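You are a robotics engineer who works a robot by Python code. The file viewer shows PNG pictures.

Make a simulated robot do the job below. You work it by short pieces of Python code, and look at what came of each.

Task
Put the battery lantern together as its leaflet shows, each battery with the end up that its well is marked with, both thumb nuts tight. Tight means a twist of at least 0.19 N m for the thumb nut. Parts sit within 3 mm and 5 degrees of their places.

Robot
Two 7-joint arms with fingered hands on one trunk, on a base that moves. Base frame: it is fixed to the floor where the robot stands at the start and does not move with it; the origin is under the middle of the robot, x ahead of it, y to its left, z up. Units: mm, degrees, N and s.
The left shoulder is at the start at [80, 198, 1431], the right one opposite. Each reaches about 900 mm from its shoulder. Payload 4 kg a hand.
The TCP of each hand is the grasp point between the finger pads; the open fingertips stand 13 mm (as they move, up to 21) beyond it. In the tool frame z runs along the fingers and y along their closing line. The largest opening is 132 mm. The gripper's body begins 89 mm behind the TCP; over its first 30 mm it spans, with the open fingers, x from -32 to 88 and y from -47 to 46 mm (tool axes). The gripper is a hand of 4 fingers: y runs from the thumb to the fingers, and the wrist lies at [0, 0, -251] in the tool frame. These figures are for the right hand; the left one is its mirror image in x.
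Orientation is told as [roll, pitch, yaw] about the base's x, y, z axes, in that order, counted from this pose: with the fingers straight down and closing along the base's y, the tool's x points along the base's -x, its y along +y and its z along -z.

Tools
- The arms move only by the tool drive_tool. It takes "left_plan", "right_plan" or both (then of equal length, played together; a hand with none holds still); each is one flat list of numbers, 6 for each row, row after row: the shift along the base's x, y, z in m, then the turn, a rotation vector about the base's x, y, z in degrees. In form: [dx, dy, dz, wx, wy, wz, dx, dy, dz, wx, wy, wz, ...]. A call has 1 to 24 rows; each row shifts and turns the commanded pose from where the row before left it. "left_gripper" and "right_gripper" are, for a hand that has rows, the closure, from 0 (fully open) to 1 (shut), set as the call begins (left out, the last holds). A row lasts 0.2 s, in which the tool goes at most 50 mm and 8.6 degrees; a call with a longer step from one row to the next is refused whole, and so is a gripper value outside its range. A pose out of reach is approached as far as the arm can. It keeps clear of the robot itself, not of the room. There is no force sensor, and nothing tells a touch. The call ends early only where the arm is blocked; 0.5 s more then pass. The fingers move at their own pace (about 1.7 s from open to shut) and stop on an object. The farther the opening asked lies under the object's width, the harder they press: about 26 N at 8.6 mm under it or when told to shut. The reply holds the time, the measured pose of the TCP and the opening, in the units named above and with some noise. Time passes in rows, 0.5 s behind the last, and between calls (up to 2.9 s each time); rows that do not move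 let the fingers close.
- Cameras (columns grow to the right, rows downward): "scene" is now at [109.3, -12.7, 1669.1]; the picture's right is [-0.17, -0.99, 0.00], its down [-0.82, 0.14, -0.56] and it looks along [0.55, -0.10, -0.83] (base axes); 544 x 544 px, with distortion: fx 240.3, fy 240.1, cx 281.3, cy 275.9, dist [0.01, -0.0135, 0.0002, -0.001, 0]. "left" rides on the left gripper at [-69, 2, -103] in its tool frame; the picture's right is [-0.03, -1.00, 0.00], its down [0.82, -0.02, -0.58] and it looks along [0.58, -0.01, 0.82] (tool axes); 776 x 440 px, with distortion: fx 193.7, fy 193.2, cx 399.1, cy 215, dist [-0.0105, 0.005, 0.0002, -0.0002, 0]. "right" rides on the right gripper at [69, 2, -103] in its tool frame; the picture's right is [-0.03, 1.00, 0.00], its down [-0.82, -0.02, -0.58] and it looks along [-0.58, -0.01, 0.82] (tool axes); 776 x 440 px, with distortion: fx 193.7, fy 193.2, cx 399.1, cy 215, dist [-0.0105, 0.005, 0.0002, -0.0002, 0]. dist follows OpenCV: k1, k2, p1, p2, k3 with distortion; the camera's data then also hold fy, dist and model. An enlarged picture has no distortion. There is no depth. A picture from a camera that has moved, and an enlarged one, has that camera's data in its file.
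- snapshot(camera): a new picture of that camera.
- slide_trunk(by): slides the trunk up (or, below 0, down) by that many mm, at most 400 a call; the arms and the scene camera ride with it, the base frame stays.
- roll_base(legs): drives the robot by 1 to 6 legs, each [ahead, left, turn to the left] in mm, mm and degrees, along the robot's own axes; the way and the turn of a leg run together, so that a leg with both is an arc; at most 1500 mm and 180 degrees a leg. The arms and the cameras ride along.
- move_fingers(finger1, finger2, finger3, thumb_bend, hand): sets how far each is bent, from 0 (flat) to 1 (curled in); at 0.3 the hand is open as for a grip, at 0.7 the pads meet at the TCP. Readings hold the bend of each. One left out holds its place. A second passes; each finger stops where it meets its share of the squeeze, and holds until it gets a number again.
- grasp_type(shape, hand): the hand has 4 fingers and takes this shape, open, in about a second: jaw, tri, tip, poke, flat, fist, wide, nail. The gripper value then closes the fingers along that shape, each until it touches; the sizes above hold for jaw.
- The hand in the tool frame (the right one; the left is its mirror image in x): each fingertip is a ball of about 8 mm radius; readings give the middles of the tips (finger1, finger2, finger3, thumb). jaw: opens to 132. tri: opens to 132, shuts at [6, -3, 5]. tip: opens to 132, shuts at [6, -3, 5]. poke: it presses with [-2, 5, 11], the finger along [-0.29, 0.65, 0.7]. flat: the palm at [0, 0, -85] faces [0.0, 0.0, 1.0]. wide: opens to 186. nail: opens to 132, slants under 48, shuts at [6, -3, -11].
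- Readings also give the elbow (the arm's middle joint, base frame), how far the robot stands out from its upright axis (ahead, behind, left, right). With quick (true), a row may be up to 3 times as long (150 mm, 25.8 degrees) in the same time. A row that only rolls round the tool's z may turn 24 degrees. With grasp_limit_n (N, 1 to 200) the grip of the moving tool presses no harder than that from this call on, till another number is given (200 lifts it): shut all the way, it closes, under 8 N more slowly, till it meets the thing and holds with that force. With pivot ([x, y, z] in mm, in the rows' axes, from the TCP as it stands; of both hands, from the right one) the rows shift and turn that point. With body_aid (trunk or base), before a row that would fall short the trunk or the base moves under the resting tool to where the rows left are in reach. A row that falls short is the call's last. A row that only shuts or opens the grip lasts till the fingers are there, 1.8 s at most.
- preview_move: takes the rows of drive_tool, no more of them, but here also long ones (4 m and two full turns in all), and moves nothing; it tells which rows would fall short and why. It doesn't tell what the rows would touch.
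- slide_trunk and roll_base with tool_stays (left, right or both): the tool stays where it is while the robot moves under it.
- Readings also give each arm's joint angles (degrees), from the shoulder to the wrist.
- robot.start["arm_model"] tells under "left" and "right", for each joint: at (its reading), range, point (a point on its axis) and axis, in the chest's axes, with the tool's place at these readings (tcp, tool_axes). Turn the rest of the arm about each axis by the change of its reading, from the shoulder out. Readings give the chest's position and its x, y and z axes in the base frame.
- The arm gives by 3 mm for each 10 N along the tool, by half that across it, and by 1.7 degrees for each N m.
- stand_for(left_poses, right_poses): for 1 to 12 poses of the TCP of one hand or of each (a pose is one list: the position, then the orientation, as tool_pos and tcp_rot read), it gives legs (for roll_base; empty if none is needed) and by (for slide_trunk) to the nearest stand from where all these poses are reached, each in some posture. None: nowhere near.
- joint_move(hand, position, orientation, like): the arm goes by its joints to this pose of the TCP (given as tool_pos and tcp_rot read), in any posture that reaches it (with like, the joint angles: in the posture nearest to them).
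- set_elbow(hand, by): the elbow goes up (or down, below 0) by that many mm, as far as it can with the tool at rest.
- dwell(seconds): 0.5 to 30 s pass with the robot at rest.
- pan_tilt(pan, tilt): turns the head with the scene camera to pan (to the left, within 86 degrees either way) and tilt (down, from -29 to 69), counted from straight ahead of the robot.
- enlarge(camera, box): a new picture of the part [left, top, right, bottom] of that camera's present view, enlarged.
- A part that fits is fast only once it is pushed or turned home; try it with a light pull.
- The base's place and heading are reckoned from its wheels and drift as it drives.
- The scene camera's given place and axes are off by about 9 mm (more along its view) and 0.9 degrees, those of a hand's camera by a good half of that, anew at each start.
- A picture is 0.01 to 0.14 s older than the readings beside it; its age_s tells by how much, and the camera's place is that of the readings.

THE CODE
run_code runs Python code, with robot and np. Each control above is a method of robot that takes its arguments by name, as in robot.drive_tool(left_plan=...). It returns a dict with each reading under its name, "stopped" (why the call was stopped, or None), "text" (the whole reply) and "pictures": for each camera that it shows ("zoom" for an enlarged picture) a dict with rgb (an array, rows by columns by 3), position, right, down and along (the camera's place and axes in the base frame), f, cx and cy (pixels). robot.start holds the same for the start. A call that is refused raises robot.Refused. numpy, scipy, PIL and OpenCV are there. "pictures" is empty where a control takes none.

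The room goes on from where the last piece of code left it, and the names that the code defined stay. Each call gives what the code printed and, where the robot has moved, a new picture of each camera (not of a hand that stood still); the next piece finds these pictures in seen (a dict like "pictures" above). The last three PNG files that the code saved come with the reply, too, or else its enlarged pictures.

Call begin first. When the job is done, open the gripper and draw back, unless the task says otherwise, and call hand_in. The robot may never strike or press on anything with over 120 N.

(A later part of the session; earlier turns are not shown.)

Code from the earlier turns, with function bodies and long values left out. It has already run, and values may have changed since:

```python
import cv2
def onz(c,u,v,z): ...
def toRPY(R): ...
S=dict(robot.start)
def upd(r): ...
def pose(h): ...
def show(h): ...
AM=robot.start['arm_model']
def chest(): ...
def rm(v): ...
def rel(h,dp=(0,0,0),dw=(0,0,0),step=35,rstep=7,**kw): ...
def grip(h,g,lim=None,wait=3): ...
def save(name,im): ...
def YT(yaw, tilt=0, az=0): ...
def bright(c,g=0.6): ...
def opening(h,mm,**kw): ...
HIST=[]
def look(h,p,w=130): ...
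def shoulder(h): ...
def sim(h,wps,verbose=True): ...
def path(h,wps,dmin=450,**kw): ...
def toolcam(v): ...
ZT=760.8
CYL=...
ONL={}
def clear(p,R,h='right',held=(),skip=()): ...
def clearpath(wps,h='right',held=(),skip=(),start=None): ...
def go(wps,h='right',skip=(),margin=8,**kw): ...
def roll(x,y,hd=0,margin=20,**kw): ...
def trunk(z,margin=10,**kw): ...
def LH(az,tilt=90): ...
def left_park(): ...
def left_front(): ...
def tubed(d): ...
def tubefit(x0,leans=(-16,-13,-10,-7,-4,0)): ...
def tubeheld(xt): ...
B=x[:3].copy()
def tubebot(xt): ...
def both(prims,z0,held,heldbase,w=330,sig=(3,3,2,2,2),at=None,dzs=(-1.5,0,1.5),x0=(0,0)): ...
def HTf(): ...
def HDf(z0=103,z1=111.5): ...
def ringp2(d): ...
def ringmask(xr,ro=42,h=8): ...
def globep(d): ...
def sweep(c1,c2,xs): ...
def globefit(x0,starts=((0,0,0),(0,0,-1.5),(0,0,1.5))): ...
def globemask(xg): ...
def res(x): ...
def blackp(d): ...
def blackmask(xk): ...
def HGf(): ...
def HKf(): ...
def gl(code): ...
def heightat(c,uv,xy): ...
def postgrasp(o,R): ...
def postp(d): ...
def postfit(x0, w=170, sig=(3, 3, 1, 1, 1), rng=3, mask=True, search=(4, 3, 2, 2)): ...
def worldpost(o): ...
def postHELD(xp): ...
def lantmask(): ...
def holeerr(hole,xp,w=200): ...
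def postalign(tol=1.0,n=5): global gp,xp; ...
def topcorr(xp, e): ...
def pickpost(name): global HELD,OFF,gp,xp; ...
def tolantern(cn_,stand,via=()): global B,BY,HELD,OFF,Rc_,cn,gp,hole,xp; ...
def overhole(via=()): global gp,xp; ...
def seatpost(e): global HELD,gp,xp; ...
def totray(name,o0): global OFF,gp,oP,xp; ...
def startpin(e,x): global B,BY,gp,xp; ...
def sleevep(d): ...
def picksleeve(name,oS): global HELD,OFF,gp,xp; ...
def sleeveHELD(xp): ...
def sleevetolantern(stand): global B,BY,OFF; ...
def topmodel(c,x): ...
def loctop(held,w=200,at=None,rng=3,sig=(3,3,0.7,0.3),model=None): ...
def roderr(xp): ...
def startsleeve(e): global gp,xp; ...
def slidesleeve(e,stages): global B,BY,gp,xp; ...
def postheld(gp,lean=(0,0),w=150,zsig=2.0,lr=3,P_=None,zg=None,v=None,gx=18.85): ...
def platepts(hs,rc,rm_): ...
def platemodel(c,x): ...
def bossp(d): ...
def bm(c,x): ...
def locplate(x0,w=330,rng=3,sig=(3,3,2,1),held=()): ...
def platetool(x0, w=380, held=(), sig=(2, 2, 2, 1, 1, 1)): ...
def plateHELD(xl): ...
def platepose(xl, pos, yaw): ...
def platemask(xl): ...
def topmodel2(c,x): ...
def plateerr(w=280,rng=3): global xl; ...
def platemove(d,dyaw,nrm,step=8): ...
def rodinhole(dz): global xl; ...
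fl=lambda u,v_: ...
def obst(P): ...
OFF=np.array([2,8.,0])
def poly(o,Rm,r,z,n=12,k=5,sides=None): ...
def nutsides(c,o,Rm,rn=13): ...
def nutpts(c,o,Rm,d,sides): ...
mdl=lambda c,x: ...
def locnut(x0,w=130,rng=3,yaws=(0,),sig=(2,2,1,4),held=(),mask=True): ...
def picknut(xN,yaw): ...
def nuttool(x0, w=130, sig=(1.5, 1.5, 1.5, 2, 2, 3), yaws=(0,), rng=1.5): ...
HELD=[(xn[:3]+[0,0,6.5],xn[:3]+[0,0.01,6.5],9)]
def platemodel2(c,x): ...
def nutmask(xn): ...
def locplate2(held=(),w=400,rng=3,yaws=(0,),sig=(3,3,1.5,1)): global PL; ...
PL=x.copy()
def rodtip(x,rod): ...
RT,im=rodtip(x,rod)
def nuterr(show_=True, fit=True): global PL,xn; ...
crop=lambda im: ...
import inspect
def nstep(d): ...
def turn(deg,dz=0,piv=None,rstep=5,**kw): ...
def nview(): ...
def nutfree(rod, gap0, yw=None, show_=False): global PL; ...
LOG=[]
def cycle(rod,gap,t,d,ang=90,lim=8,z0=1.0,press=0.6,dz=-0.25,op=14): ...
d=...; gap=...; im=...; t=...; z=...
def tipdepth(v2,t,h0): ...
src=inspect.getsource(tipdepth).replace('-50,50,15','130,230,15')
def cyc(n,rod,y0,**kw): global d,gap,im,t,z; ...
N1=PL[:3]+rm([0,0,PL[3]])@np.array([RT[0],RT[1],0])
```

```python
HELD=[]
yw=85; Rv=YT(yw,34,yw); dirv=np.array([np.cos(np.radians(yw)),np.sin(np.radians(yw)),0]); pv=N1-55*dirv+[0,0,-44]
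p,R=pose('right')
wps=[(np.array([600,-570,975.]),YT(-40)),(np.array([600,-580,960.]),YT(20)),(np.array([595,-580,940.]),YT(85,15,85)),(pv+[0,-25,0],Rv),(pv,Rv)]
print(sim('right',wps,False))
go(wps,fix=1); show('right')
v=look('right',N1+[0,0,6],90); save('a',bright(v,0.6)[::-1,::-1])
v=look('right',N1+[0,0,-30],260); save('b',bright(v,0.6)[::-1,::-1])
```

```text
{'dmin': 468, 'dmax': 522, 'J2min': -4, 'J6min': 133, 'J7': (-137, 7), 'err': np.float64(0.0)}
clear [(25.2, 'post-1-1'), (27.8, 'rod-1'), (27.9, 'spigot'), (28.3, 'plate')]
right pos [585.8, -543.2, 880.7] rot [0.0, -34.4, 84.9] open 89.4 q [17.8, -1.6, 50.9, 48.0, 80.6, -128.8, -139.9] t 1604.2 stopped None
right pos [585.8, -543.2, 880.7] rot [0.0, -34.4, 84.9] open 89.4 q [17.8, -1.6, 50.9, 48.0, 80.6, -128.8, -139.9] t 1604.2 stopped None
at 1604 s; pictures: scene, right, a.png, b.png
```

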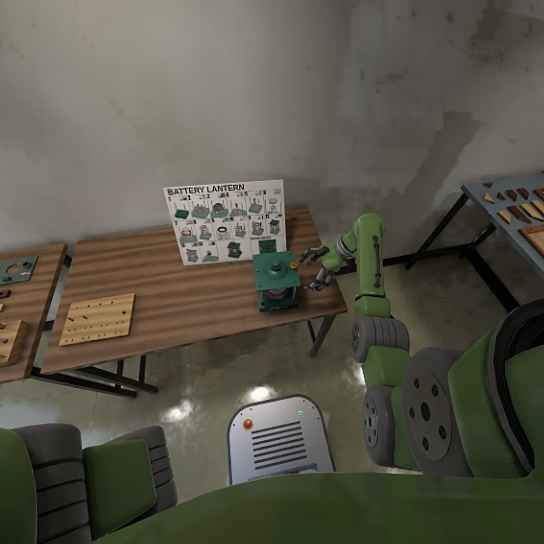

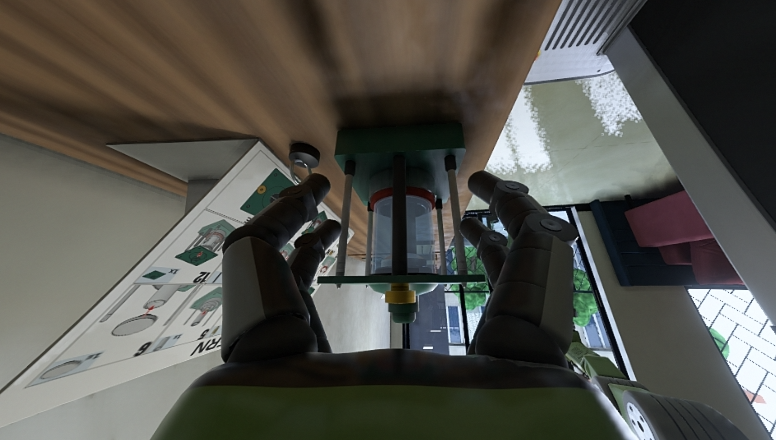

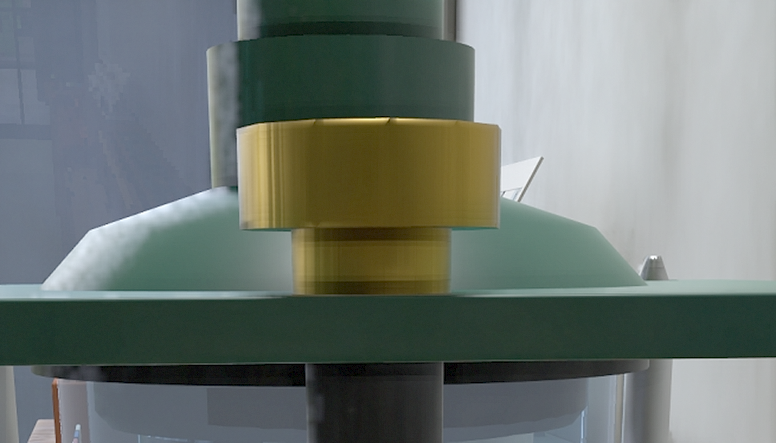

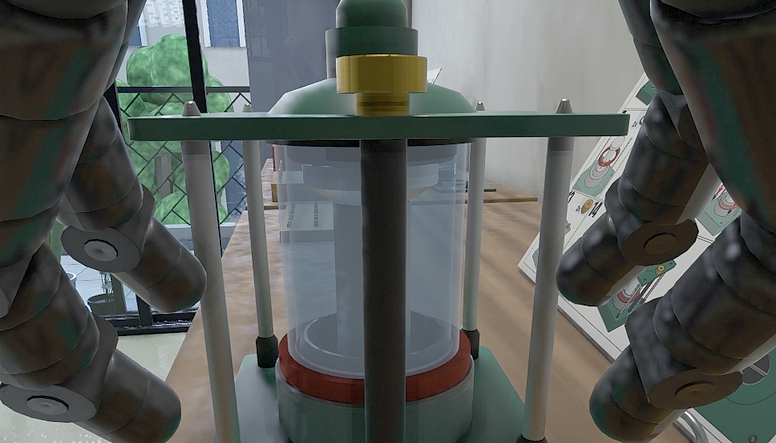

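```python
NH=15.2
wps=[(pv+[0,-25,0],Rv),(np.array([595,-580,940.]),YT(85,15,85)),(np.array([600,-580,965.]),YT(20)),(np.array([600,-560,985.]),YT(-62))]
go(wps); opening('right',33,wait=0)
Rn=YT(-62); go([(N1+[0,0,50]-Rn@[19,0,0],Rn),(N1+[0,0,24]-Rn@[19,0,0],Rn)],fix=1,margin=3)
d,t,im,v2=nutfree(RT,0); print(tipdepth(v2,t,0)); save('a',im)
```

```text
clear [(30.0, 'rod-1'), (31.1, 'post-1-1'), (32.1, 'plate'), (36.7, 'post1-1')]
right pos [602.1, -559.5, 984.4] rot [-0.4, 0.1, -61.9] open 89.4 q [1.7, -4.1, 89.1, 19.4, 48.5, -132.4, 19.3] t 1613.2 stopped None
open 33.6 tips [[17.8, 22.7, 3.9], [-17.9, 23.4, 4.1], [-17.1, -22.7, 3.8], [18.3, -24.7, 4.3]] [0.61, 0.61, 0.62, 0.6]
clear [(11.3, 'plate'), (12.2, 'rod-1'), (14.3, 'dome'), (18.7, 'black')]
right pos [598.4, -504.9, 948.5] rot [0.1, 0.1, -61.8] open 33.6 q [-4.8, -6.1, 84.1, 23.3, 44.9, -126.3, 21.8] t 1617.7 stopped None
plate [ 592.98 -430.48  925.1    -2.25] q 0.54 | nut d [ -0.36   0.01   0.25 -11.72] q 0.50 gap 0.25 top in tool [18.47  0.87  7.98] tcp over plate 23.4
(np.float64(1.7000000000000028), np.float32(56.90695))
at 1618 s; pictures: scene, right, a.png
```

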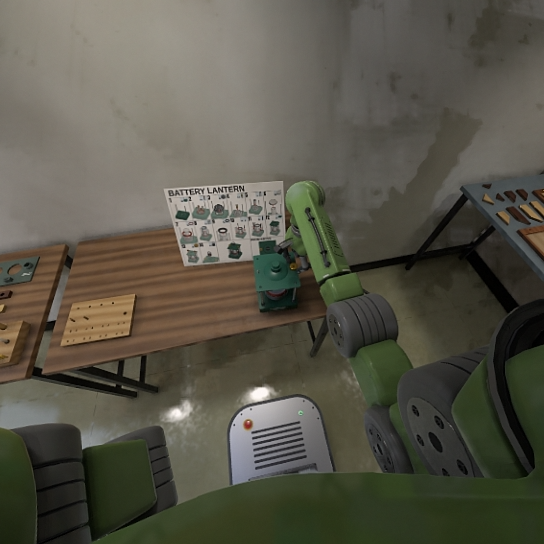

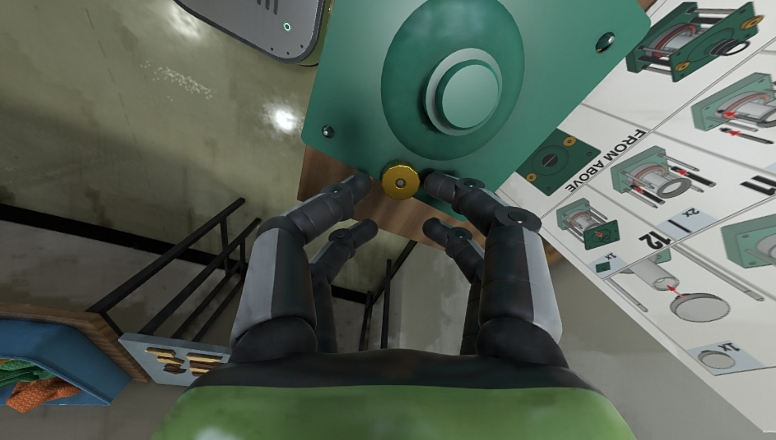

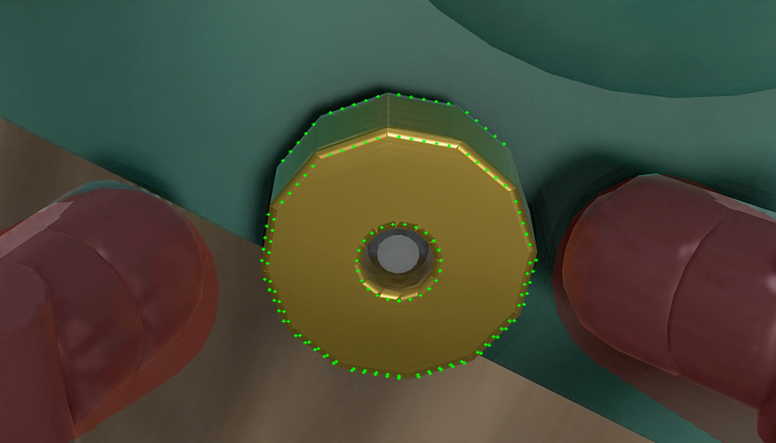

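```python
def align(rod,z0=0.6,n=3,yawfix=True):
    global d,t,im,v2
    for i in range(n):
        p,R=pose('right'); corr=(t-[18.9,0.3,z0])*[0.85,0.8,0.9]; dy=d[3] if yawfix and abs(d[3])>1.5 else 0
        if np.abs(corr).max()<0.45 and dy==0: break
        rel('right',R@corr,[0,0,dy],step=5,pivot=[float(a) for a in R@np.array([19,0.3,3.])]); upd(robot.dwell(seconds=0.5))
        d,t,im,v2=nutfree(rod,0)
def yawavg(n=6):
    L=[];Q=[]
    for i in range(n):
        upd(robot.dwell(seconds=0.5)); L.append(toRPY(pose('right')[1])[2]); Q.append(S['right_joints'] if 'right_joints' in S else [0]*7)
    return np.mean(L),np.std(L),np.mean(Q,0)
print([k for k in S.keys()])
align(RT)
print(yawavg())
save('a',im)
```

```text
['stopped', 'text', 'time_s', 'left_tool_pos', 'left_tcp_rot', 'left_opening', 'left_shape', 'left_bend', 'left_fingertips', 'left_joint angles', 'left_elbow', 'right_tool_pos', 'right_tcp_rot', 'right_opening', 'right_shape', 'right_bend', 'right_fingertips', 'right_joint angles', 'right_elbow', 'trunk travel left (down, up)', 'robot x, y, heading', 'stands out', 'chest position', 'chest axes', 'head pan, tilt', 'pictures', 'arm_model', "right joints allow a turn about the tool's z of", "left joints allow a turn about the tool's z of", 'stopped in row 7 (right hand)', 'stopped in row 12 (right hand)', 'stopped in row 5 (right hand)', 'cut short', 'stopped in row 2 (right hand)', 'stopped in row 4 (right hand)', 'right hand out of reach, approached as far as the arm can']
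plate [ 595.77 -431.59  923.9    -2.24] q 0.51 | nut d [-0.37  0.06  0.51 -1.19] q 0.52 gap 0.51 top in tool [18.4  -0.01  0.99] tcp over plate 16.8
(np.float64(-73.70000000000003), np.float64(1.4210854715202004e-14), array([0., 0., 0., 0., 0., 0., 0.]))
at 1622 s; pictures: scene, right, a.png
```

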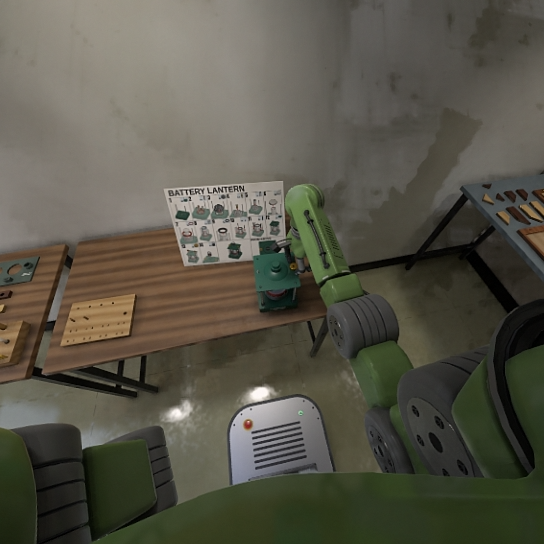

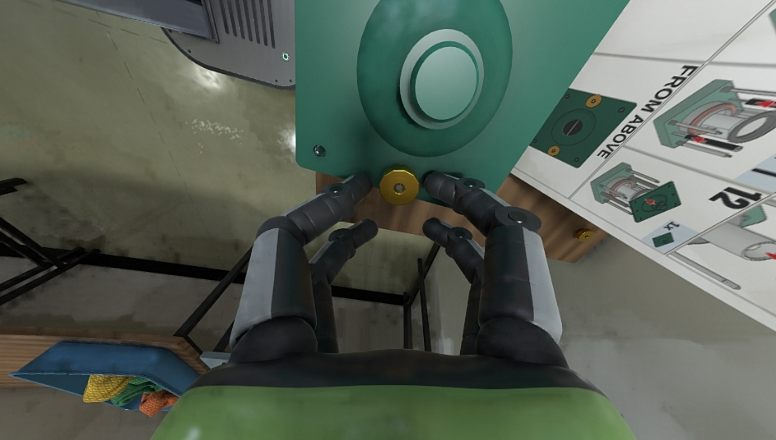

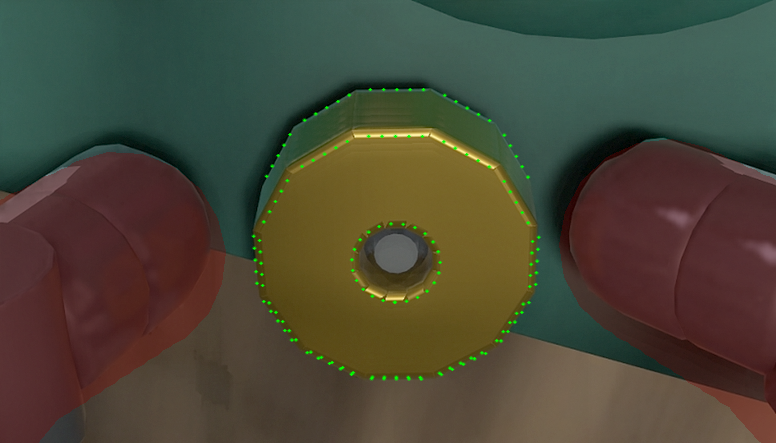

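```python
def meas(rod,yw=None,lab=''):
    import io,contextlib
    global d,t,im,v2
    with contextlib.redirect_stdout(io.StringIO()): d,t,im,v2=nutfree(rod,0,yw)
    y=toRPY(pose('right')[1])[2]; tp=np.array(S['right_fingertips'])
    print(lab,'hand %.2f plate %.2f (%.1f %.1f) hand-plate %.2f nut-hand %.1f nut-plate %.1f J7 %.1f'%(y,PL[3],PL[0],PL[1],y-PL[3],d[3],y+d[3]-PL[3],S['right_joint angles'][6]),'t',t.round(1),'tips',tp[0].round(1),tp[3].round(1))
meas(RT,0,'open')
grip('right',1.0,lim=200,wait=3)
meas(RT,0,'shut'); ims=[im]
cum=0
for i in range(5):
    turn(-6,0,piv=[18.9,0.3,3],rstep=3); cum-=6; upd(robot.dwell(seconds=0.5)); meas(RT,d[3],'cmd %d'%cum); ims.append(im)
save('a',np.vstack([np.hstack([i_[60:420,190:590] for i_ in ims[:3]]),np.hstack([i_[60:420,190:590] for i_ in ims[3:6]])]))
```

```text
open hand -73.70 plate -2.26 (595.8 -431.6) hand-plate -71.44 nut-hand -0.1 nut-plate -71.6 J7 32.6 t [18.2  0.   1.2] tips [18.  24.3  4.7] [ 19.2 -25.    4.2]
open 12.1 tips [[18.1, 17.8, 4.4], [-17.6, 6.3, 4.7], [-18.1, -5.3, 4.6], [19.3, -16.7, 5.0]] [0.64, 0.71, 0.71, 0.64]
shut hand -73.70 plate -2.24 (595.7 -431.7) hand-plate -71.46 nut-hand 0.2 nut-plate -71.3 J7 32.6 t [18.3  0.1  1. ] tips [18.1 17.8  4.4] [ 19.3 -16.7   5. ]
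cmd -6 hand -79.10 plate -2.27 (594.6 -429.7) hand-plate -76.83 nut-hand 4.2 nut-plate -72.7 J7 38.5 t [18.   0.3  0.4] tips [18.1 17.8  4.4] [ 17.4 -16.9   4.7]
cmd -12 hand -85.30 plate -2.21 (594.5 -430.6) hand-plate -83.09 nut-hand 6.5 nut-plate -76.6 J7 45.4 t [18.   0.5  0.8] tips [18.1 17.8  4.4] [ 18.  -16.2   3.6]
cmd -18 hand -91.30 plate -2.21 (594.5 -430.6) hand-plate -89.09 nut-hand 7.8 nut-plate -81.3 J7 51.8 t [18.2  0.6  1.1] tips [17.4 17.7  5. ] [ 17.9 -16.1   4.2]
cmd -24 hand -97.00 plate -2.19 (595.2 -430.5) hand-plate -94.81 nut-hand 8.1 nut-plate -86.7 J7 57.3 t [18.4  0.5  1.1] tips [17.4 17.7  5. ] [ 17.9 -17.9   4.7]
cmd -30 hand -103.20 plate -2.39 (594.7 -430.4) hand-plate -100.81 nut-hand 8.8 nut-plate -92.0 J7 63.0 t [18.5  0.5  1. ] tips [17.4 17.7  5. ] [ 17.9 -17.9   4.7]
at 1631 s; pictures: scene, right, a.png
```

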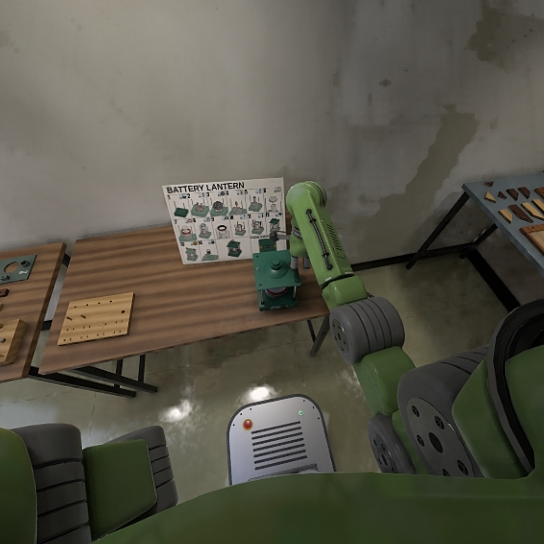

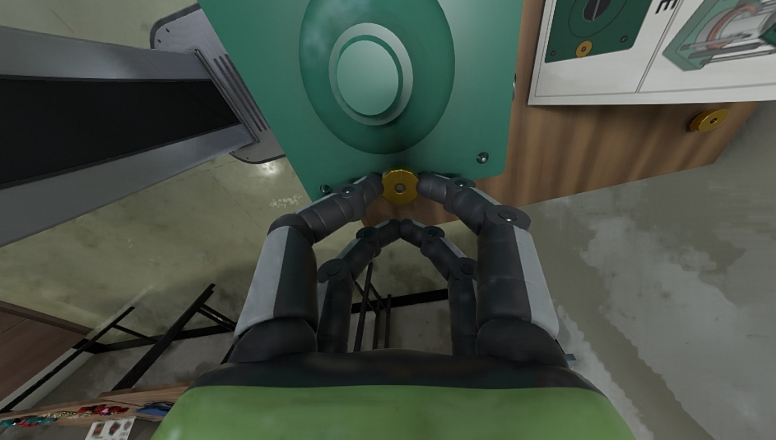

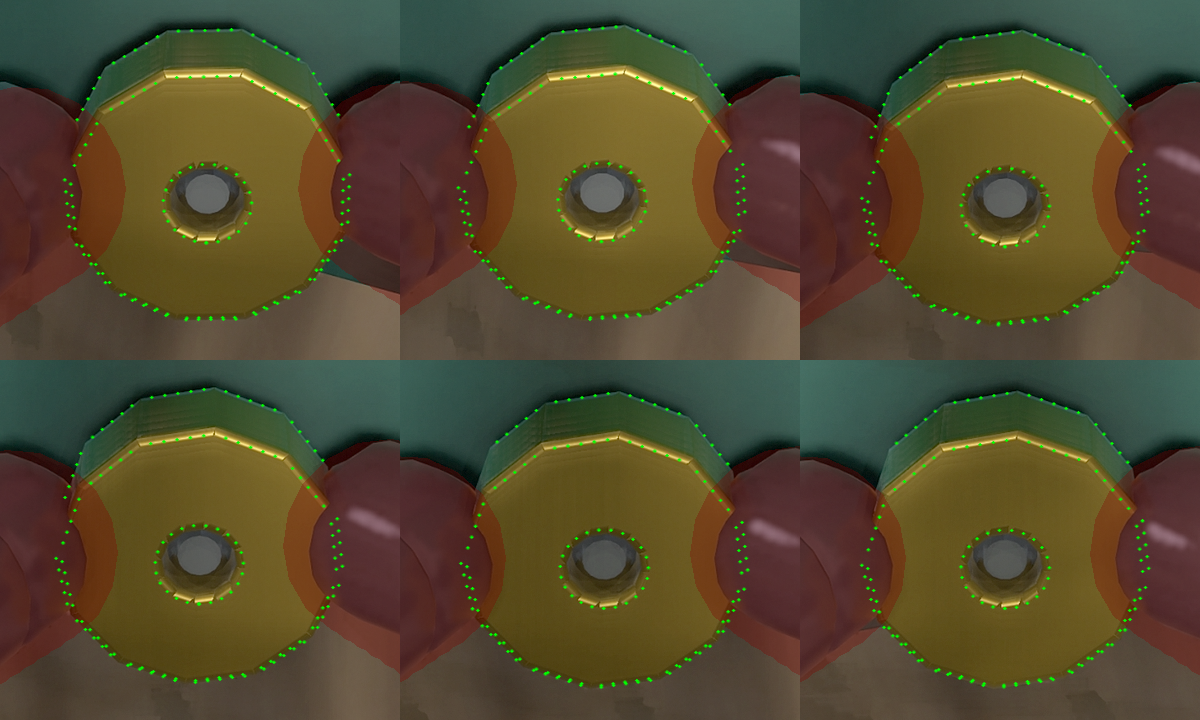

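```python
ims=[]
for i in range(5):
    turn(-6,0,piv=[18.9,0.3,3],rstep=3); cum-=6; upd(robot.dwell(seconds=0.5)); meas(RT,d[3],'cmd %d'%cum); ims.append(im)
    if abs(PL[3]+2.25)>1.5: break
opening('right',33,wait=2); meas(RT,d[3],'open'); ims.append(im)
while len(ims)<6: ims.append(im)
save('a',np.vstack([np.hstack([i_[60:420,190:590] for i_ in ims[:3]]),np.hstack([i_[60:420,190:590] for i_ in ims[3:6]])]))
```

```text
cmd -36 hand -109.40 plate -2.36 (595.9 -430.3) hand-plate -107.04 nut-hand 9.5 nut-plate -97.6 J7 68.9 t [18.5  0.5  1.1] tips [17.4 17.7  5. ] [ 17.9 -17.9   4.7]
cmd -42 hand -115.50 plate -3.00 (596.1 -431.2) hand-plate -112.50 nut-hand 11.9 nut-plate -100.6 J7 74.9 t [16.4  0.7  1.4] tips [17.4 17.7  5. ] [ 18.4 -16.1   4.1]
cmd -48 hand -121.60 plate -4.17 (594.8 -432.4) hand-plate -117.43 nut-hand 16.5 nut-plate -100.9 J7 80.5 t [15.5  0.7  1.6] tips [17.5 17.7  4.3] [ 18.4 -16.1   4.1]
open 34.2 tips [[18.0, 24.7, 5.2], [-18.5, 23.5, 5.1], [-18.6, -25.5, 5.7], [18.1, -25.1, 4.5]] [0.6, 0.6, 0.6, 0.6]
open hand -121.80 plate -4.30 (596.3 -432.1) hand-plate -117.50 nut-hand 17.2 nut-plate -100.3 J7 80.6 t [16.8  0.6  1.2] tips [18.  24.7  5.2] [ 18.1 -25.1   4.5]
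at 1638 s; pictures: scene, right, a.png
```

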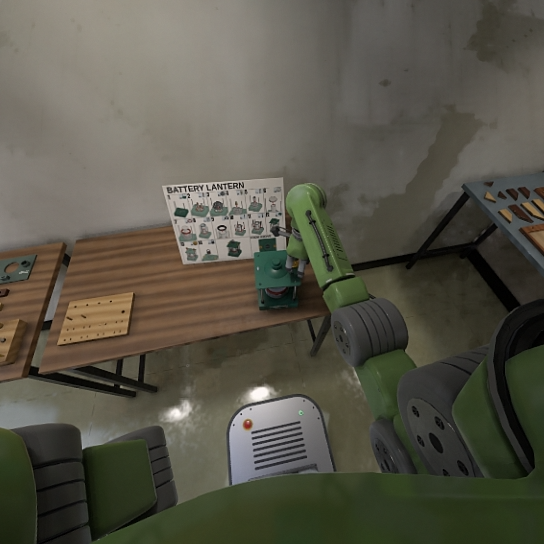

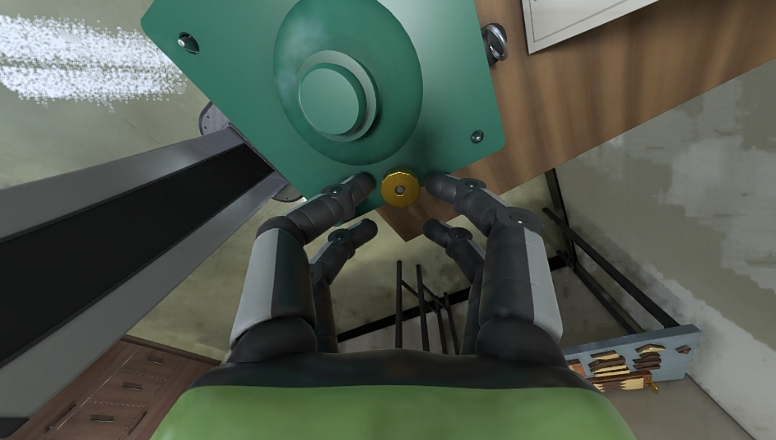

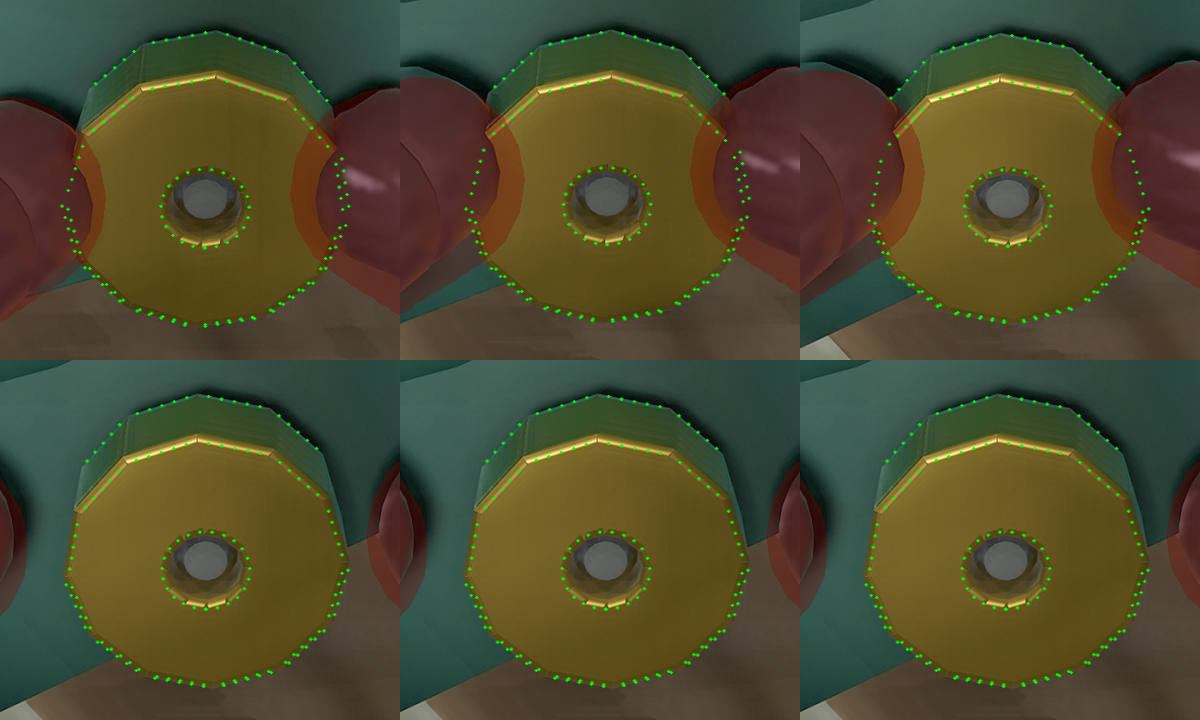

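```python
BY=float(PL[3]); B[:2]=PL[:2]
rel('right',[0,0,70])
rel('right',[0,-60,0])
for sh in ('jaw','tip','tri'):
    upd(robot.grasp_type(shape=sh,hand='right')); print(sh,'open',S['right_fingertips'])
    for lim in (8,200):
        grip('right',1.0,lim=lim,wait=4)
        tp=np.array(S['right_fingertips']); print('  ',sh,lim,'thumb-f1 %.1f thumb-f2 %.1f f2-f3 %.1f'%(np.linalg.norm(tp[0]-tp[3]),np.linalg.norm(tp[1]-tp[3]),np.linalg.norm(tp[1]-tp[2])))
    if sh!='jaw':
        opening('right',33,wait=2)
        v=robot.snapshot(camera='right')['pictures']['right']; save(sh,cv2.resize(v['rgb'][100:400,200:600],None,fx=2,fy=2))
upd(robot.grasp_type(shape='jaw',hand='right'))
```

```text
jaw open [[17.5, 57.0, 4.9], [-18.3, 57.1, 6.4], [-18.2, -56.4, 5.8], [18.5, -58.5, 6.2]]
open 0.1 tips [[18.0, 3.8, 5.0], [-17.9, 6.2, 5.3], [-17.0, -4.9, 6.4], [18.4, -7.0, 4.7]] [0.71, 0.71, 0.71, 0.7]
   jaw 8 thumb-f1 10.8 thumb-f2 38.6 f2-f3 11.2
open 0.1 tips [[18.3, 3.7, 4.6], [-18.2, 5.0, 4.8], [-17.9, -5.2, 5.7], [18.7, -5.5, 4.7]] [0.72, 0.71, 0.71, 0.71]
   jaw 200 thumb-f1 9.2 thumb-f2 38.4 f2-f3 10.2
tip open [[17.9, 68.3, 7.0], [-17.5, 65.9, 8.3], [-18.1, -67.1, 8.0], [18.0, -71.5, 8.0]]
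open 0.0 tips [[17.5, 5.3, 4.8], [-18.4, 5.9, 5.1], [-18.4, -4.7, 5.2], [18.0, -5.9, 4.6]] [0.71, 0.71, 0.71, 0.7]
   tip 8 thumb-f1 11.2 thumb-f2 38.3 f2-f3 10.6
open 0.0 tips [[17.5, 5.3, 4.8], [-17.9, 4.1, 4.7], [-18.5, -4.0, 4.6], [18.0, -5.3, 4.1]] [0.71, 0.71, 0.72, 0.71]
   tip 200 thumb-f1 10.6 thumb-f2 37.1 f2-f3 8.1
open 34.0 tips [[18.5, 24.3, 4.5], [-18.1, 23.8, 5.0], [-17.7, -23.3, 5.2], [18.6, -24.2, 5.0]] [0.6, 0.6, 0.6, 0.6]
tri open [[17.5, 73.2, 4.9], [-17.5, 72.4, 6.4], [-17.4, -73.4, 6.3], [18.6, -73.3, 4.9]]
open 0.0 tips [[17.8, 4.4, 6.8], [-18.0, 4.3, 5.1], [-18.0, -6.4, 5.5], [17.6, -6.8, 5.1]] [0.71, 0.72, 0.7, 0.7]
   tri 8 thumb-f1 11.3 thumb-f2 37.3 f2-f3 10.7
open 0.0 tips [[18.1, 5.5, 5.1], [-17.9, 3.6, 3.9], [-17.2, -7.0, 4.3], [18.3, -5.0, 4.7]] [0.71, 0.72, 0.71, 0.7]
   tri 200 thumb-f1 10.5 thumb-f2 37.2 f2-f3 10.6
open 31.7 tips [[18.0, 24.1, 5.1], [-18.0, 24.7, 5.3], [-18.0, -23.9, 4.8], [17.8, -24.6, 6.4]] [0.6, 0.6, 0.6, 0.6]
at 1670 s; pictures: scene, right, tip.png, tri.png
```

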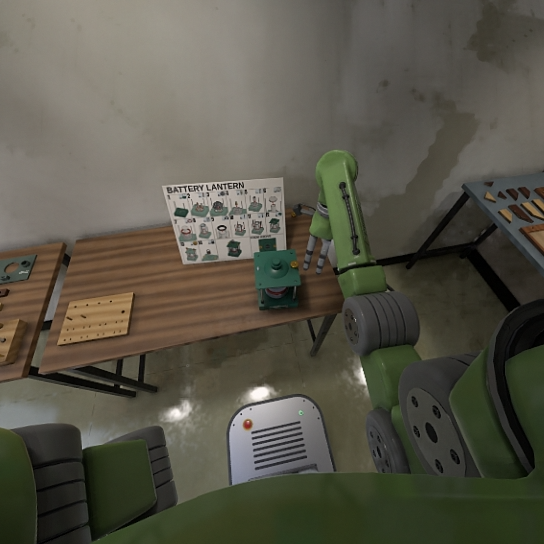

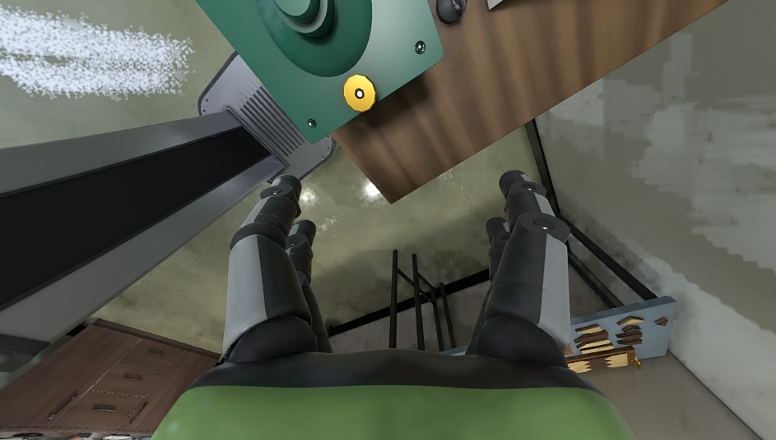

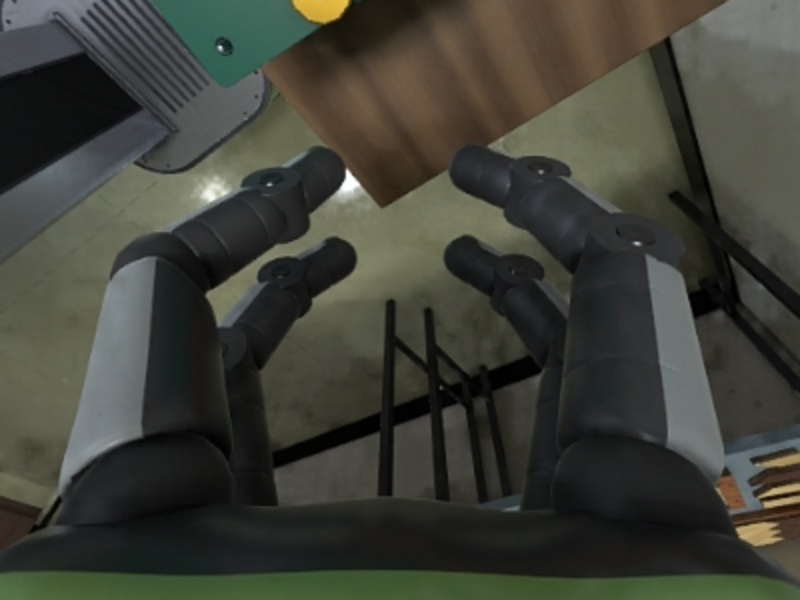

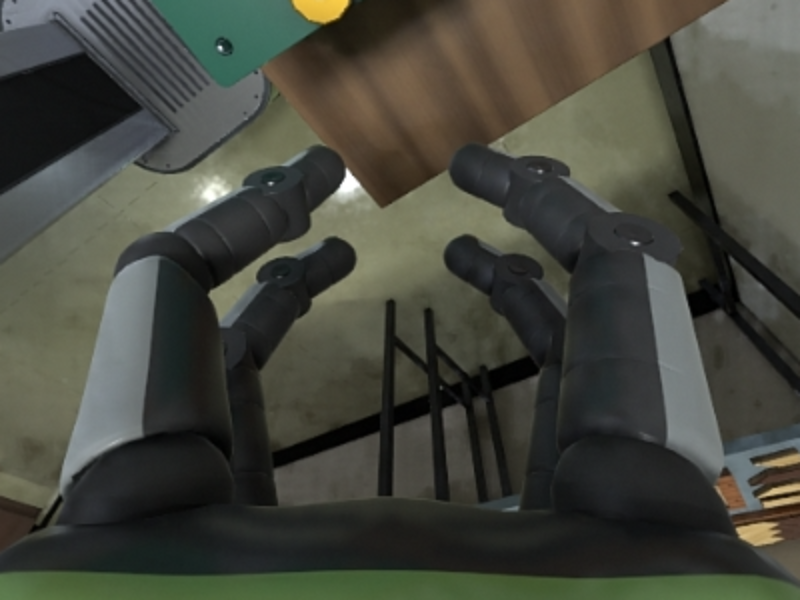

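```python
print(S['robot x, y, heading'],S['chest position'],S['trunk travel left (down, up)'],S['stands out'],S['right_elbow'],S['left_tool_pos'],S['left_elbow']); show('right')
```

```text
[62.3, -355.9, 0.4] [60.1, -352.0, 1327.6] [-738.0, 102.0] [606.0, 275.0, 728.0, 280.0] [282.6, -554.6, 1189.0] [8.8, 286.8, 911.2] [92.7, -7.7, 1196.5]
right pos [583.4, -562.6, 1010.2] rot [0.1, -0.1, -121.7] open 124.5 q [2.1, -9.1, 95.9, 23.7, 56.2, -143.2, 86.3] t 1670.2 stopped None
at 1670 s; pictures: none, as the robot has not moved
```

```python
print(CYL,ONL); print(AM['right']['range'])
p,R=pose('right'); sh=shoulder('right'); print(sh, chest()[1])
N2=np.array([977.8,-587.2,ZT+15])+OFF
for tilt in (20,25,30,35):
    Rn=YT(0,tilt,0); pt=N2-[0,0,4.7]-Rn@[18.5,0,5.2]; w=pt-251*Rn[:,2]
    print(tilt,pt.round(),w.round(),[int(np.linalg.norm(w-np.array([183+80,-435-198,cz]))) for cz in (1300,1240,1180,1120)],clear(pt,Rn)[:3])
```

```text
{'s1': ([628, 228], 3, 810), 's2': ([629, 272], 3, 810), 'knob': ([718, -482], 18, 812)} {'cap': (0, 0, 44, 25.5), 'capring': (0, 0, 33, 43.5), 'led': (0, 0, 9, 87), 'tube': (0, 0, 16, 95.5), 'disc': (0, 0, 27, 112), 'red': (0, 0, 42, 33.5), 'globe': (0, 0, 37.5, 119), 'black': (0, 0, 41, 124), 'post11': (55.2, 55.2, 4, 135), 'post1-1': (np.float64(55.2), np.float64(-55.2), 4, 135), 'post-1-1': (np.float64(-55.2), np.float64(-55.2), 4, 135), 'post-11': (np.float64(-55.2), np.float64(55.2), 4, 135), 'sleeve-1': (0, -58.16, 7, 123), 'sleeve1': (0, 58.16, 7, 123), 'boss': (0, 0, 17, 157), 'spigot': (0, 0, 13, 167)}
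[[-107.0, 107.0], [-66.0, 124.0], [-26.0, 95.0], [2.0, 147.0], [-164.0, 164.0], [-164.0, 164.0], [-172.0, 172.0]]
[ 139.82 -549.36 1327.95] [[ 1.   -0.01  0.  ]
 [ 0.01  1.    0.  ]
 [-0.   -0.    1.  ]]
20 [ 995. -579.  782.] [ 910. -579. 1018.] [707, 685, 668, 656] [(1.9, 'table'), (7.4, 'leaflet'), (25.3, 'wall')]
25 [ 994. -579.  784.] [ 888. -579. 1011.] [690, 668, 649, 636] [(1.9, 'table'), (8.6, 'leaflet'), (26.5, 'wall')]
30 [ 993. -579.  785.] [ 868. -579. 1002.] [676, 652, 632, 618] [(2.0, 'table'), (10.0, 'leaflet'), (25.6, 'stand')]
35 [ 992. -579.  786.] [ 848. -579.  992.] [663, 637, 616, 601] [(2.0, 'table'), (10.5, 'leaflet'), (23.7, 'stand')]
at 1670 s; pictures: none, as the robot has not moved
```

```python
ONL['nut-1']=(0,-58.16,13.3,144.2)
for k in ('s1','s2'): pass
opening('right',38,wait=0)
go([(np.array([600,-580,1000.]),YT(-50)),(np.array([620,-590,1000.]),YT(25,10,25))])
roll(180,-440); print(S['robot x, y, heading'],S['stopped'])
trunk(1210); show('right'); print(S['chest position'],S['right_elbow'],S['left_tool_pos'])
Rn=YT(25,35,25); pt=N2+[0,0,35]-Rn@[18.5,0,5.2]
print(sim('right',[(pt+[-100,-40,20],Rn),(pt,Rn)]), clearpath([(pt+[-100,-40,20],Rn),(pt,Rn)]))
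```

```text
open 36.6 tips [[17.3, 25.9, 5.5], [-18.7, 25.6, 4.2], [-18.5, -26.2, 4.4], [17.4, -26.4, 4.6]] [0.59, 0.59, 0.59, 0.59]
clear [(64.2, 'nut-1'), (72.9, 'rod-1'), (75.3, 'plate'), (82.9, 'post1-1')]
right pos [621.7, -591.3, 999.3] rot [-0.1, -9.6, 24.9] open 37.2 q [8.1, 0.1, 64.1, 57.3, 67.1, -149.4, -58.6] t 1679.4 stopped None
robot [175.5, -443.0, 0.3] [178.7, -440.0, 1326.7] None
[175.5, -443.0, 0.3] None
chest [177.5, -440.3, 1212.0] None
right pos [739.8, -677.0, 883.5] rot [0.2, -10.0, 25.0] open 37.2 q [8.3, 0.0, 63.3, 58.3, 67.2, -149.1, -58.8] t 1683.3 stopped None
[177.5, -440.3, 1212.0] [425.9, -659.1, 998.6] [124.8, 198.8, 796.4]
  q [  5  18  34  59  46 -96 -89] d 529
  q [  0  52   9  31  36 -71 -99] d 629
{'dmin': 467, 'dmax': 629, 'J2min': 5, 'J6min': 71, 'J7': (-99, -66), 'err': np.float64(0.0)}
{'dmin': 467, 'dmax': 629, 'J2min': 5, 'J6min': 71, 'J7': (-99, -66), 'err': np.float64(0.0)} [(22.1, 'wall'), (42.5, 'table'), (46.8, 'leaflet'), (49.9, 'stand')]
at 1683 s; pictures: scene, right, left
```

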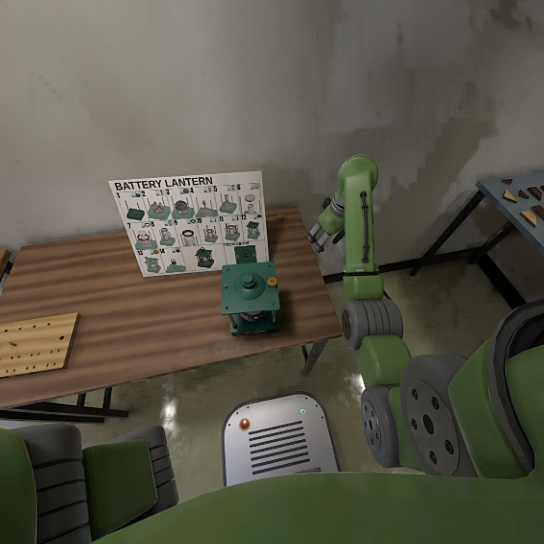

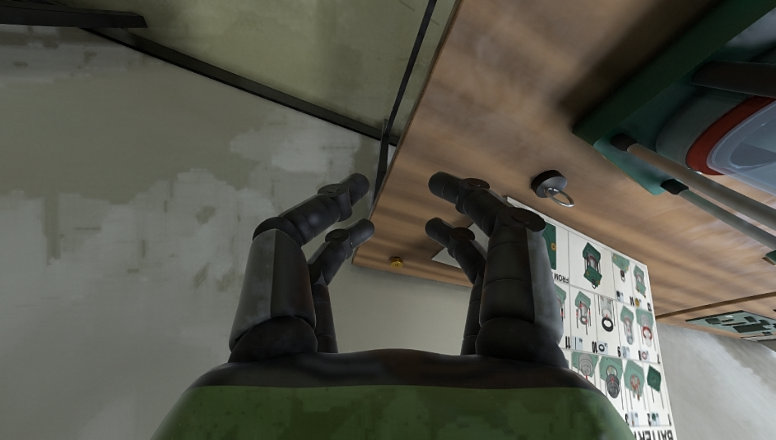

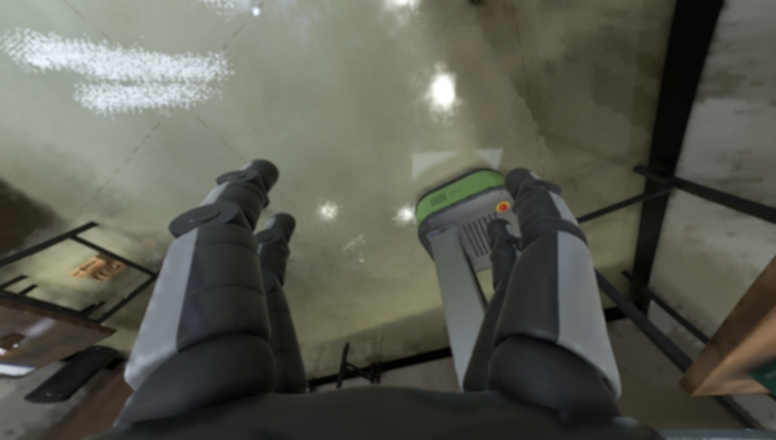

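```python
K0=np.array([720,-474,780.]); vk1=look('right',K0,100); save('a',bright(vk1,0.6)[::-1,::-1])
va=look('right',N2,80)
go([(pt+[-110,-45,20],Rn)]); 
vk2=look('right',K0,100); save('b',bright(vk2,0.6))
vb=look('right',N2,100); save('c',bright(vb,0.6)); print(S['right_elbow'])
```

```text
clear [(50.3, 'leaflet'), (62.5, 'table'), (93.7, 'stand'), (127.8, 'plate')]
right pos [879.5, -618.9, 843.2] rot [0.0, -35.0, 25.1] open 37.2 q [5.7, 15.5, 33.6, 63.2, 46.9, -97.7, -88.3] t 1685.7 stopped None
[452.5, -654.7, 968.3]
at 1686 s; pictures: scene, right, a.png, b.png, c.png
```

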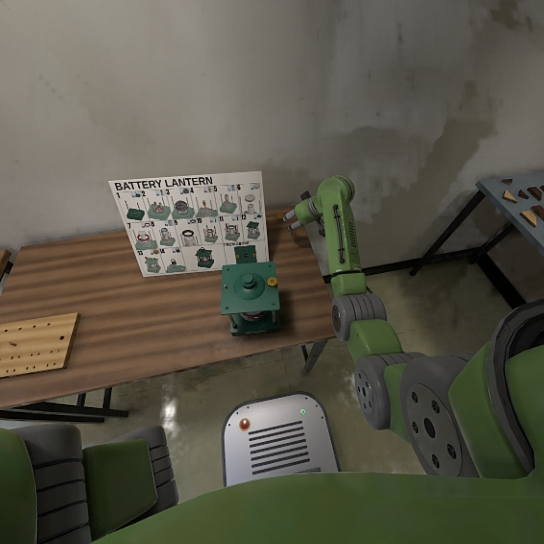

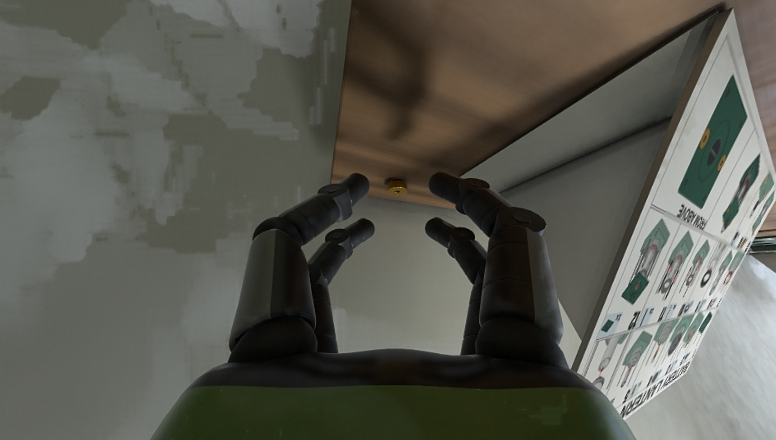

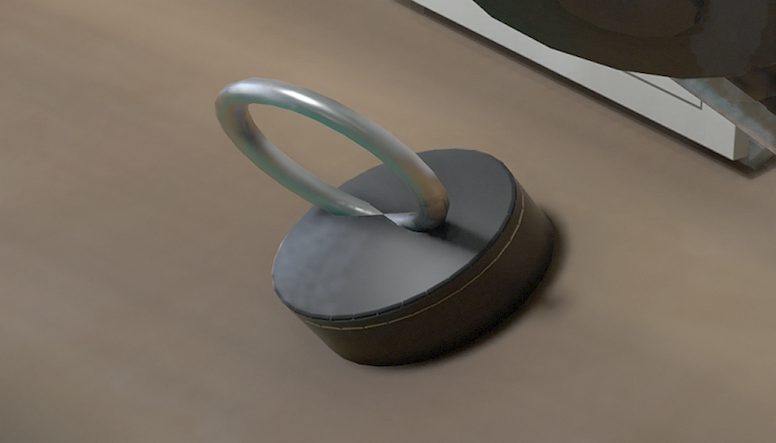

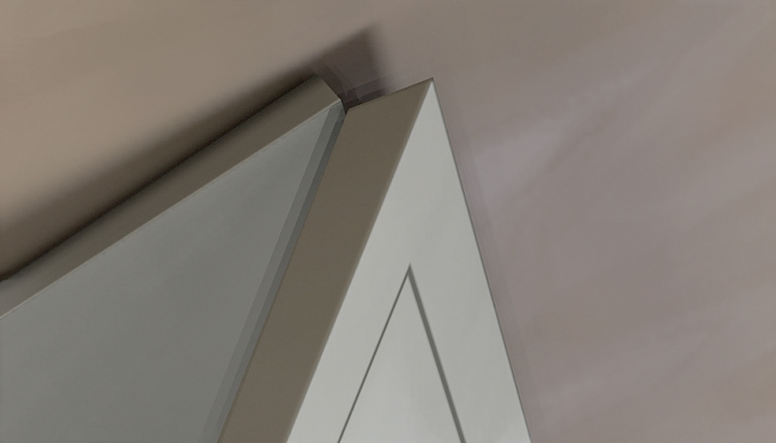

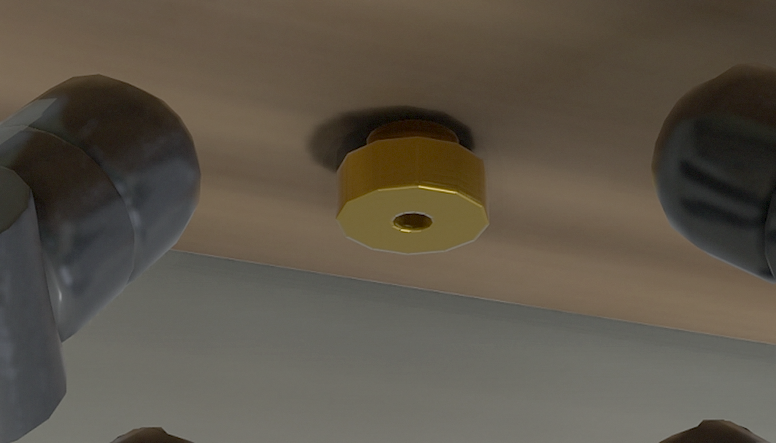

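```python
c=toolcam(vb); g0=onz(c,412,221,ZT+15) if len(inspect.signature(onz).parameters)==4 else onz(c,(412,221),ZT+15); print(g0)
x,t,q,im=locnut(np.r_[g0,25],w=100,rng=3,yaws=(0,10,-10),sig=(4,4,1.5,5)); save('a',im)
xa=x.copy()
yw=x[3]; 
while yw<15: yw+=30
while yw>45: yw-=30
print(yw)
Rn=YT(yw,35,yw); dirn=np.array([np.cos(np.radians(yw)),np.sin(np.radians(yw)),0])
pt=x[:3]+[0,0,35]-20*dirn-Rn@[18.5,0,5.2]
go([(pt,Rn)],fix=1)
x,t,q,im=locnut(x,w=100,rng=4,yaws=(0,),sig=(3,3,2,4)); save('b',im); print(S['right_elbow'])
```

```text
[ 974.05 -580.    775.8 ]
nut [ 975.85 -579.16  774.91   33.11] q 0.56 in tool [-46.11  -4.89 115.66]
33.11196129527866
clear [(41.5, 'wall'), (41.6, 'table'), (48.7, 'leaflet'), (50.7, 'stand')]
right pos [968.4, -582.9, 826.0] rot [0.1, -35.2, 33.5] open 37.2 q [3.1, 45.2, 13.6, 36.7, 44.3, -79.5, -106.8] t 1688.0 stopped None
nut [ 975.45 -579.75  775.48   34.15] q 0.73 in tool [22.89 -1.34 45.67]
[539.7, -651.5, 1041.3]
at 1688 s; pictures: scene, right, a.png, b.png
```

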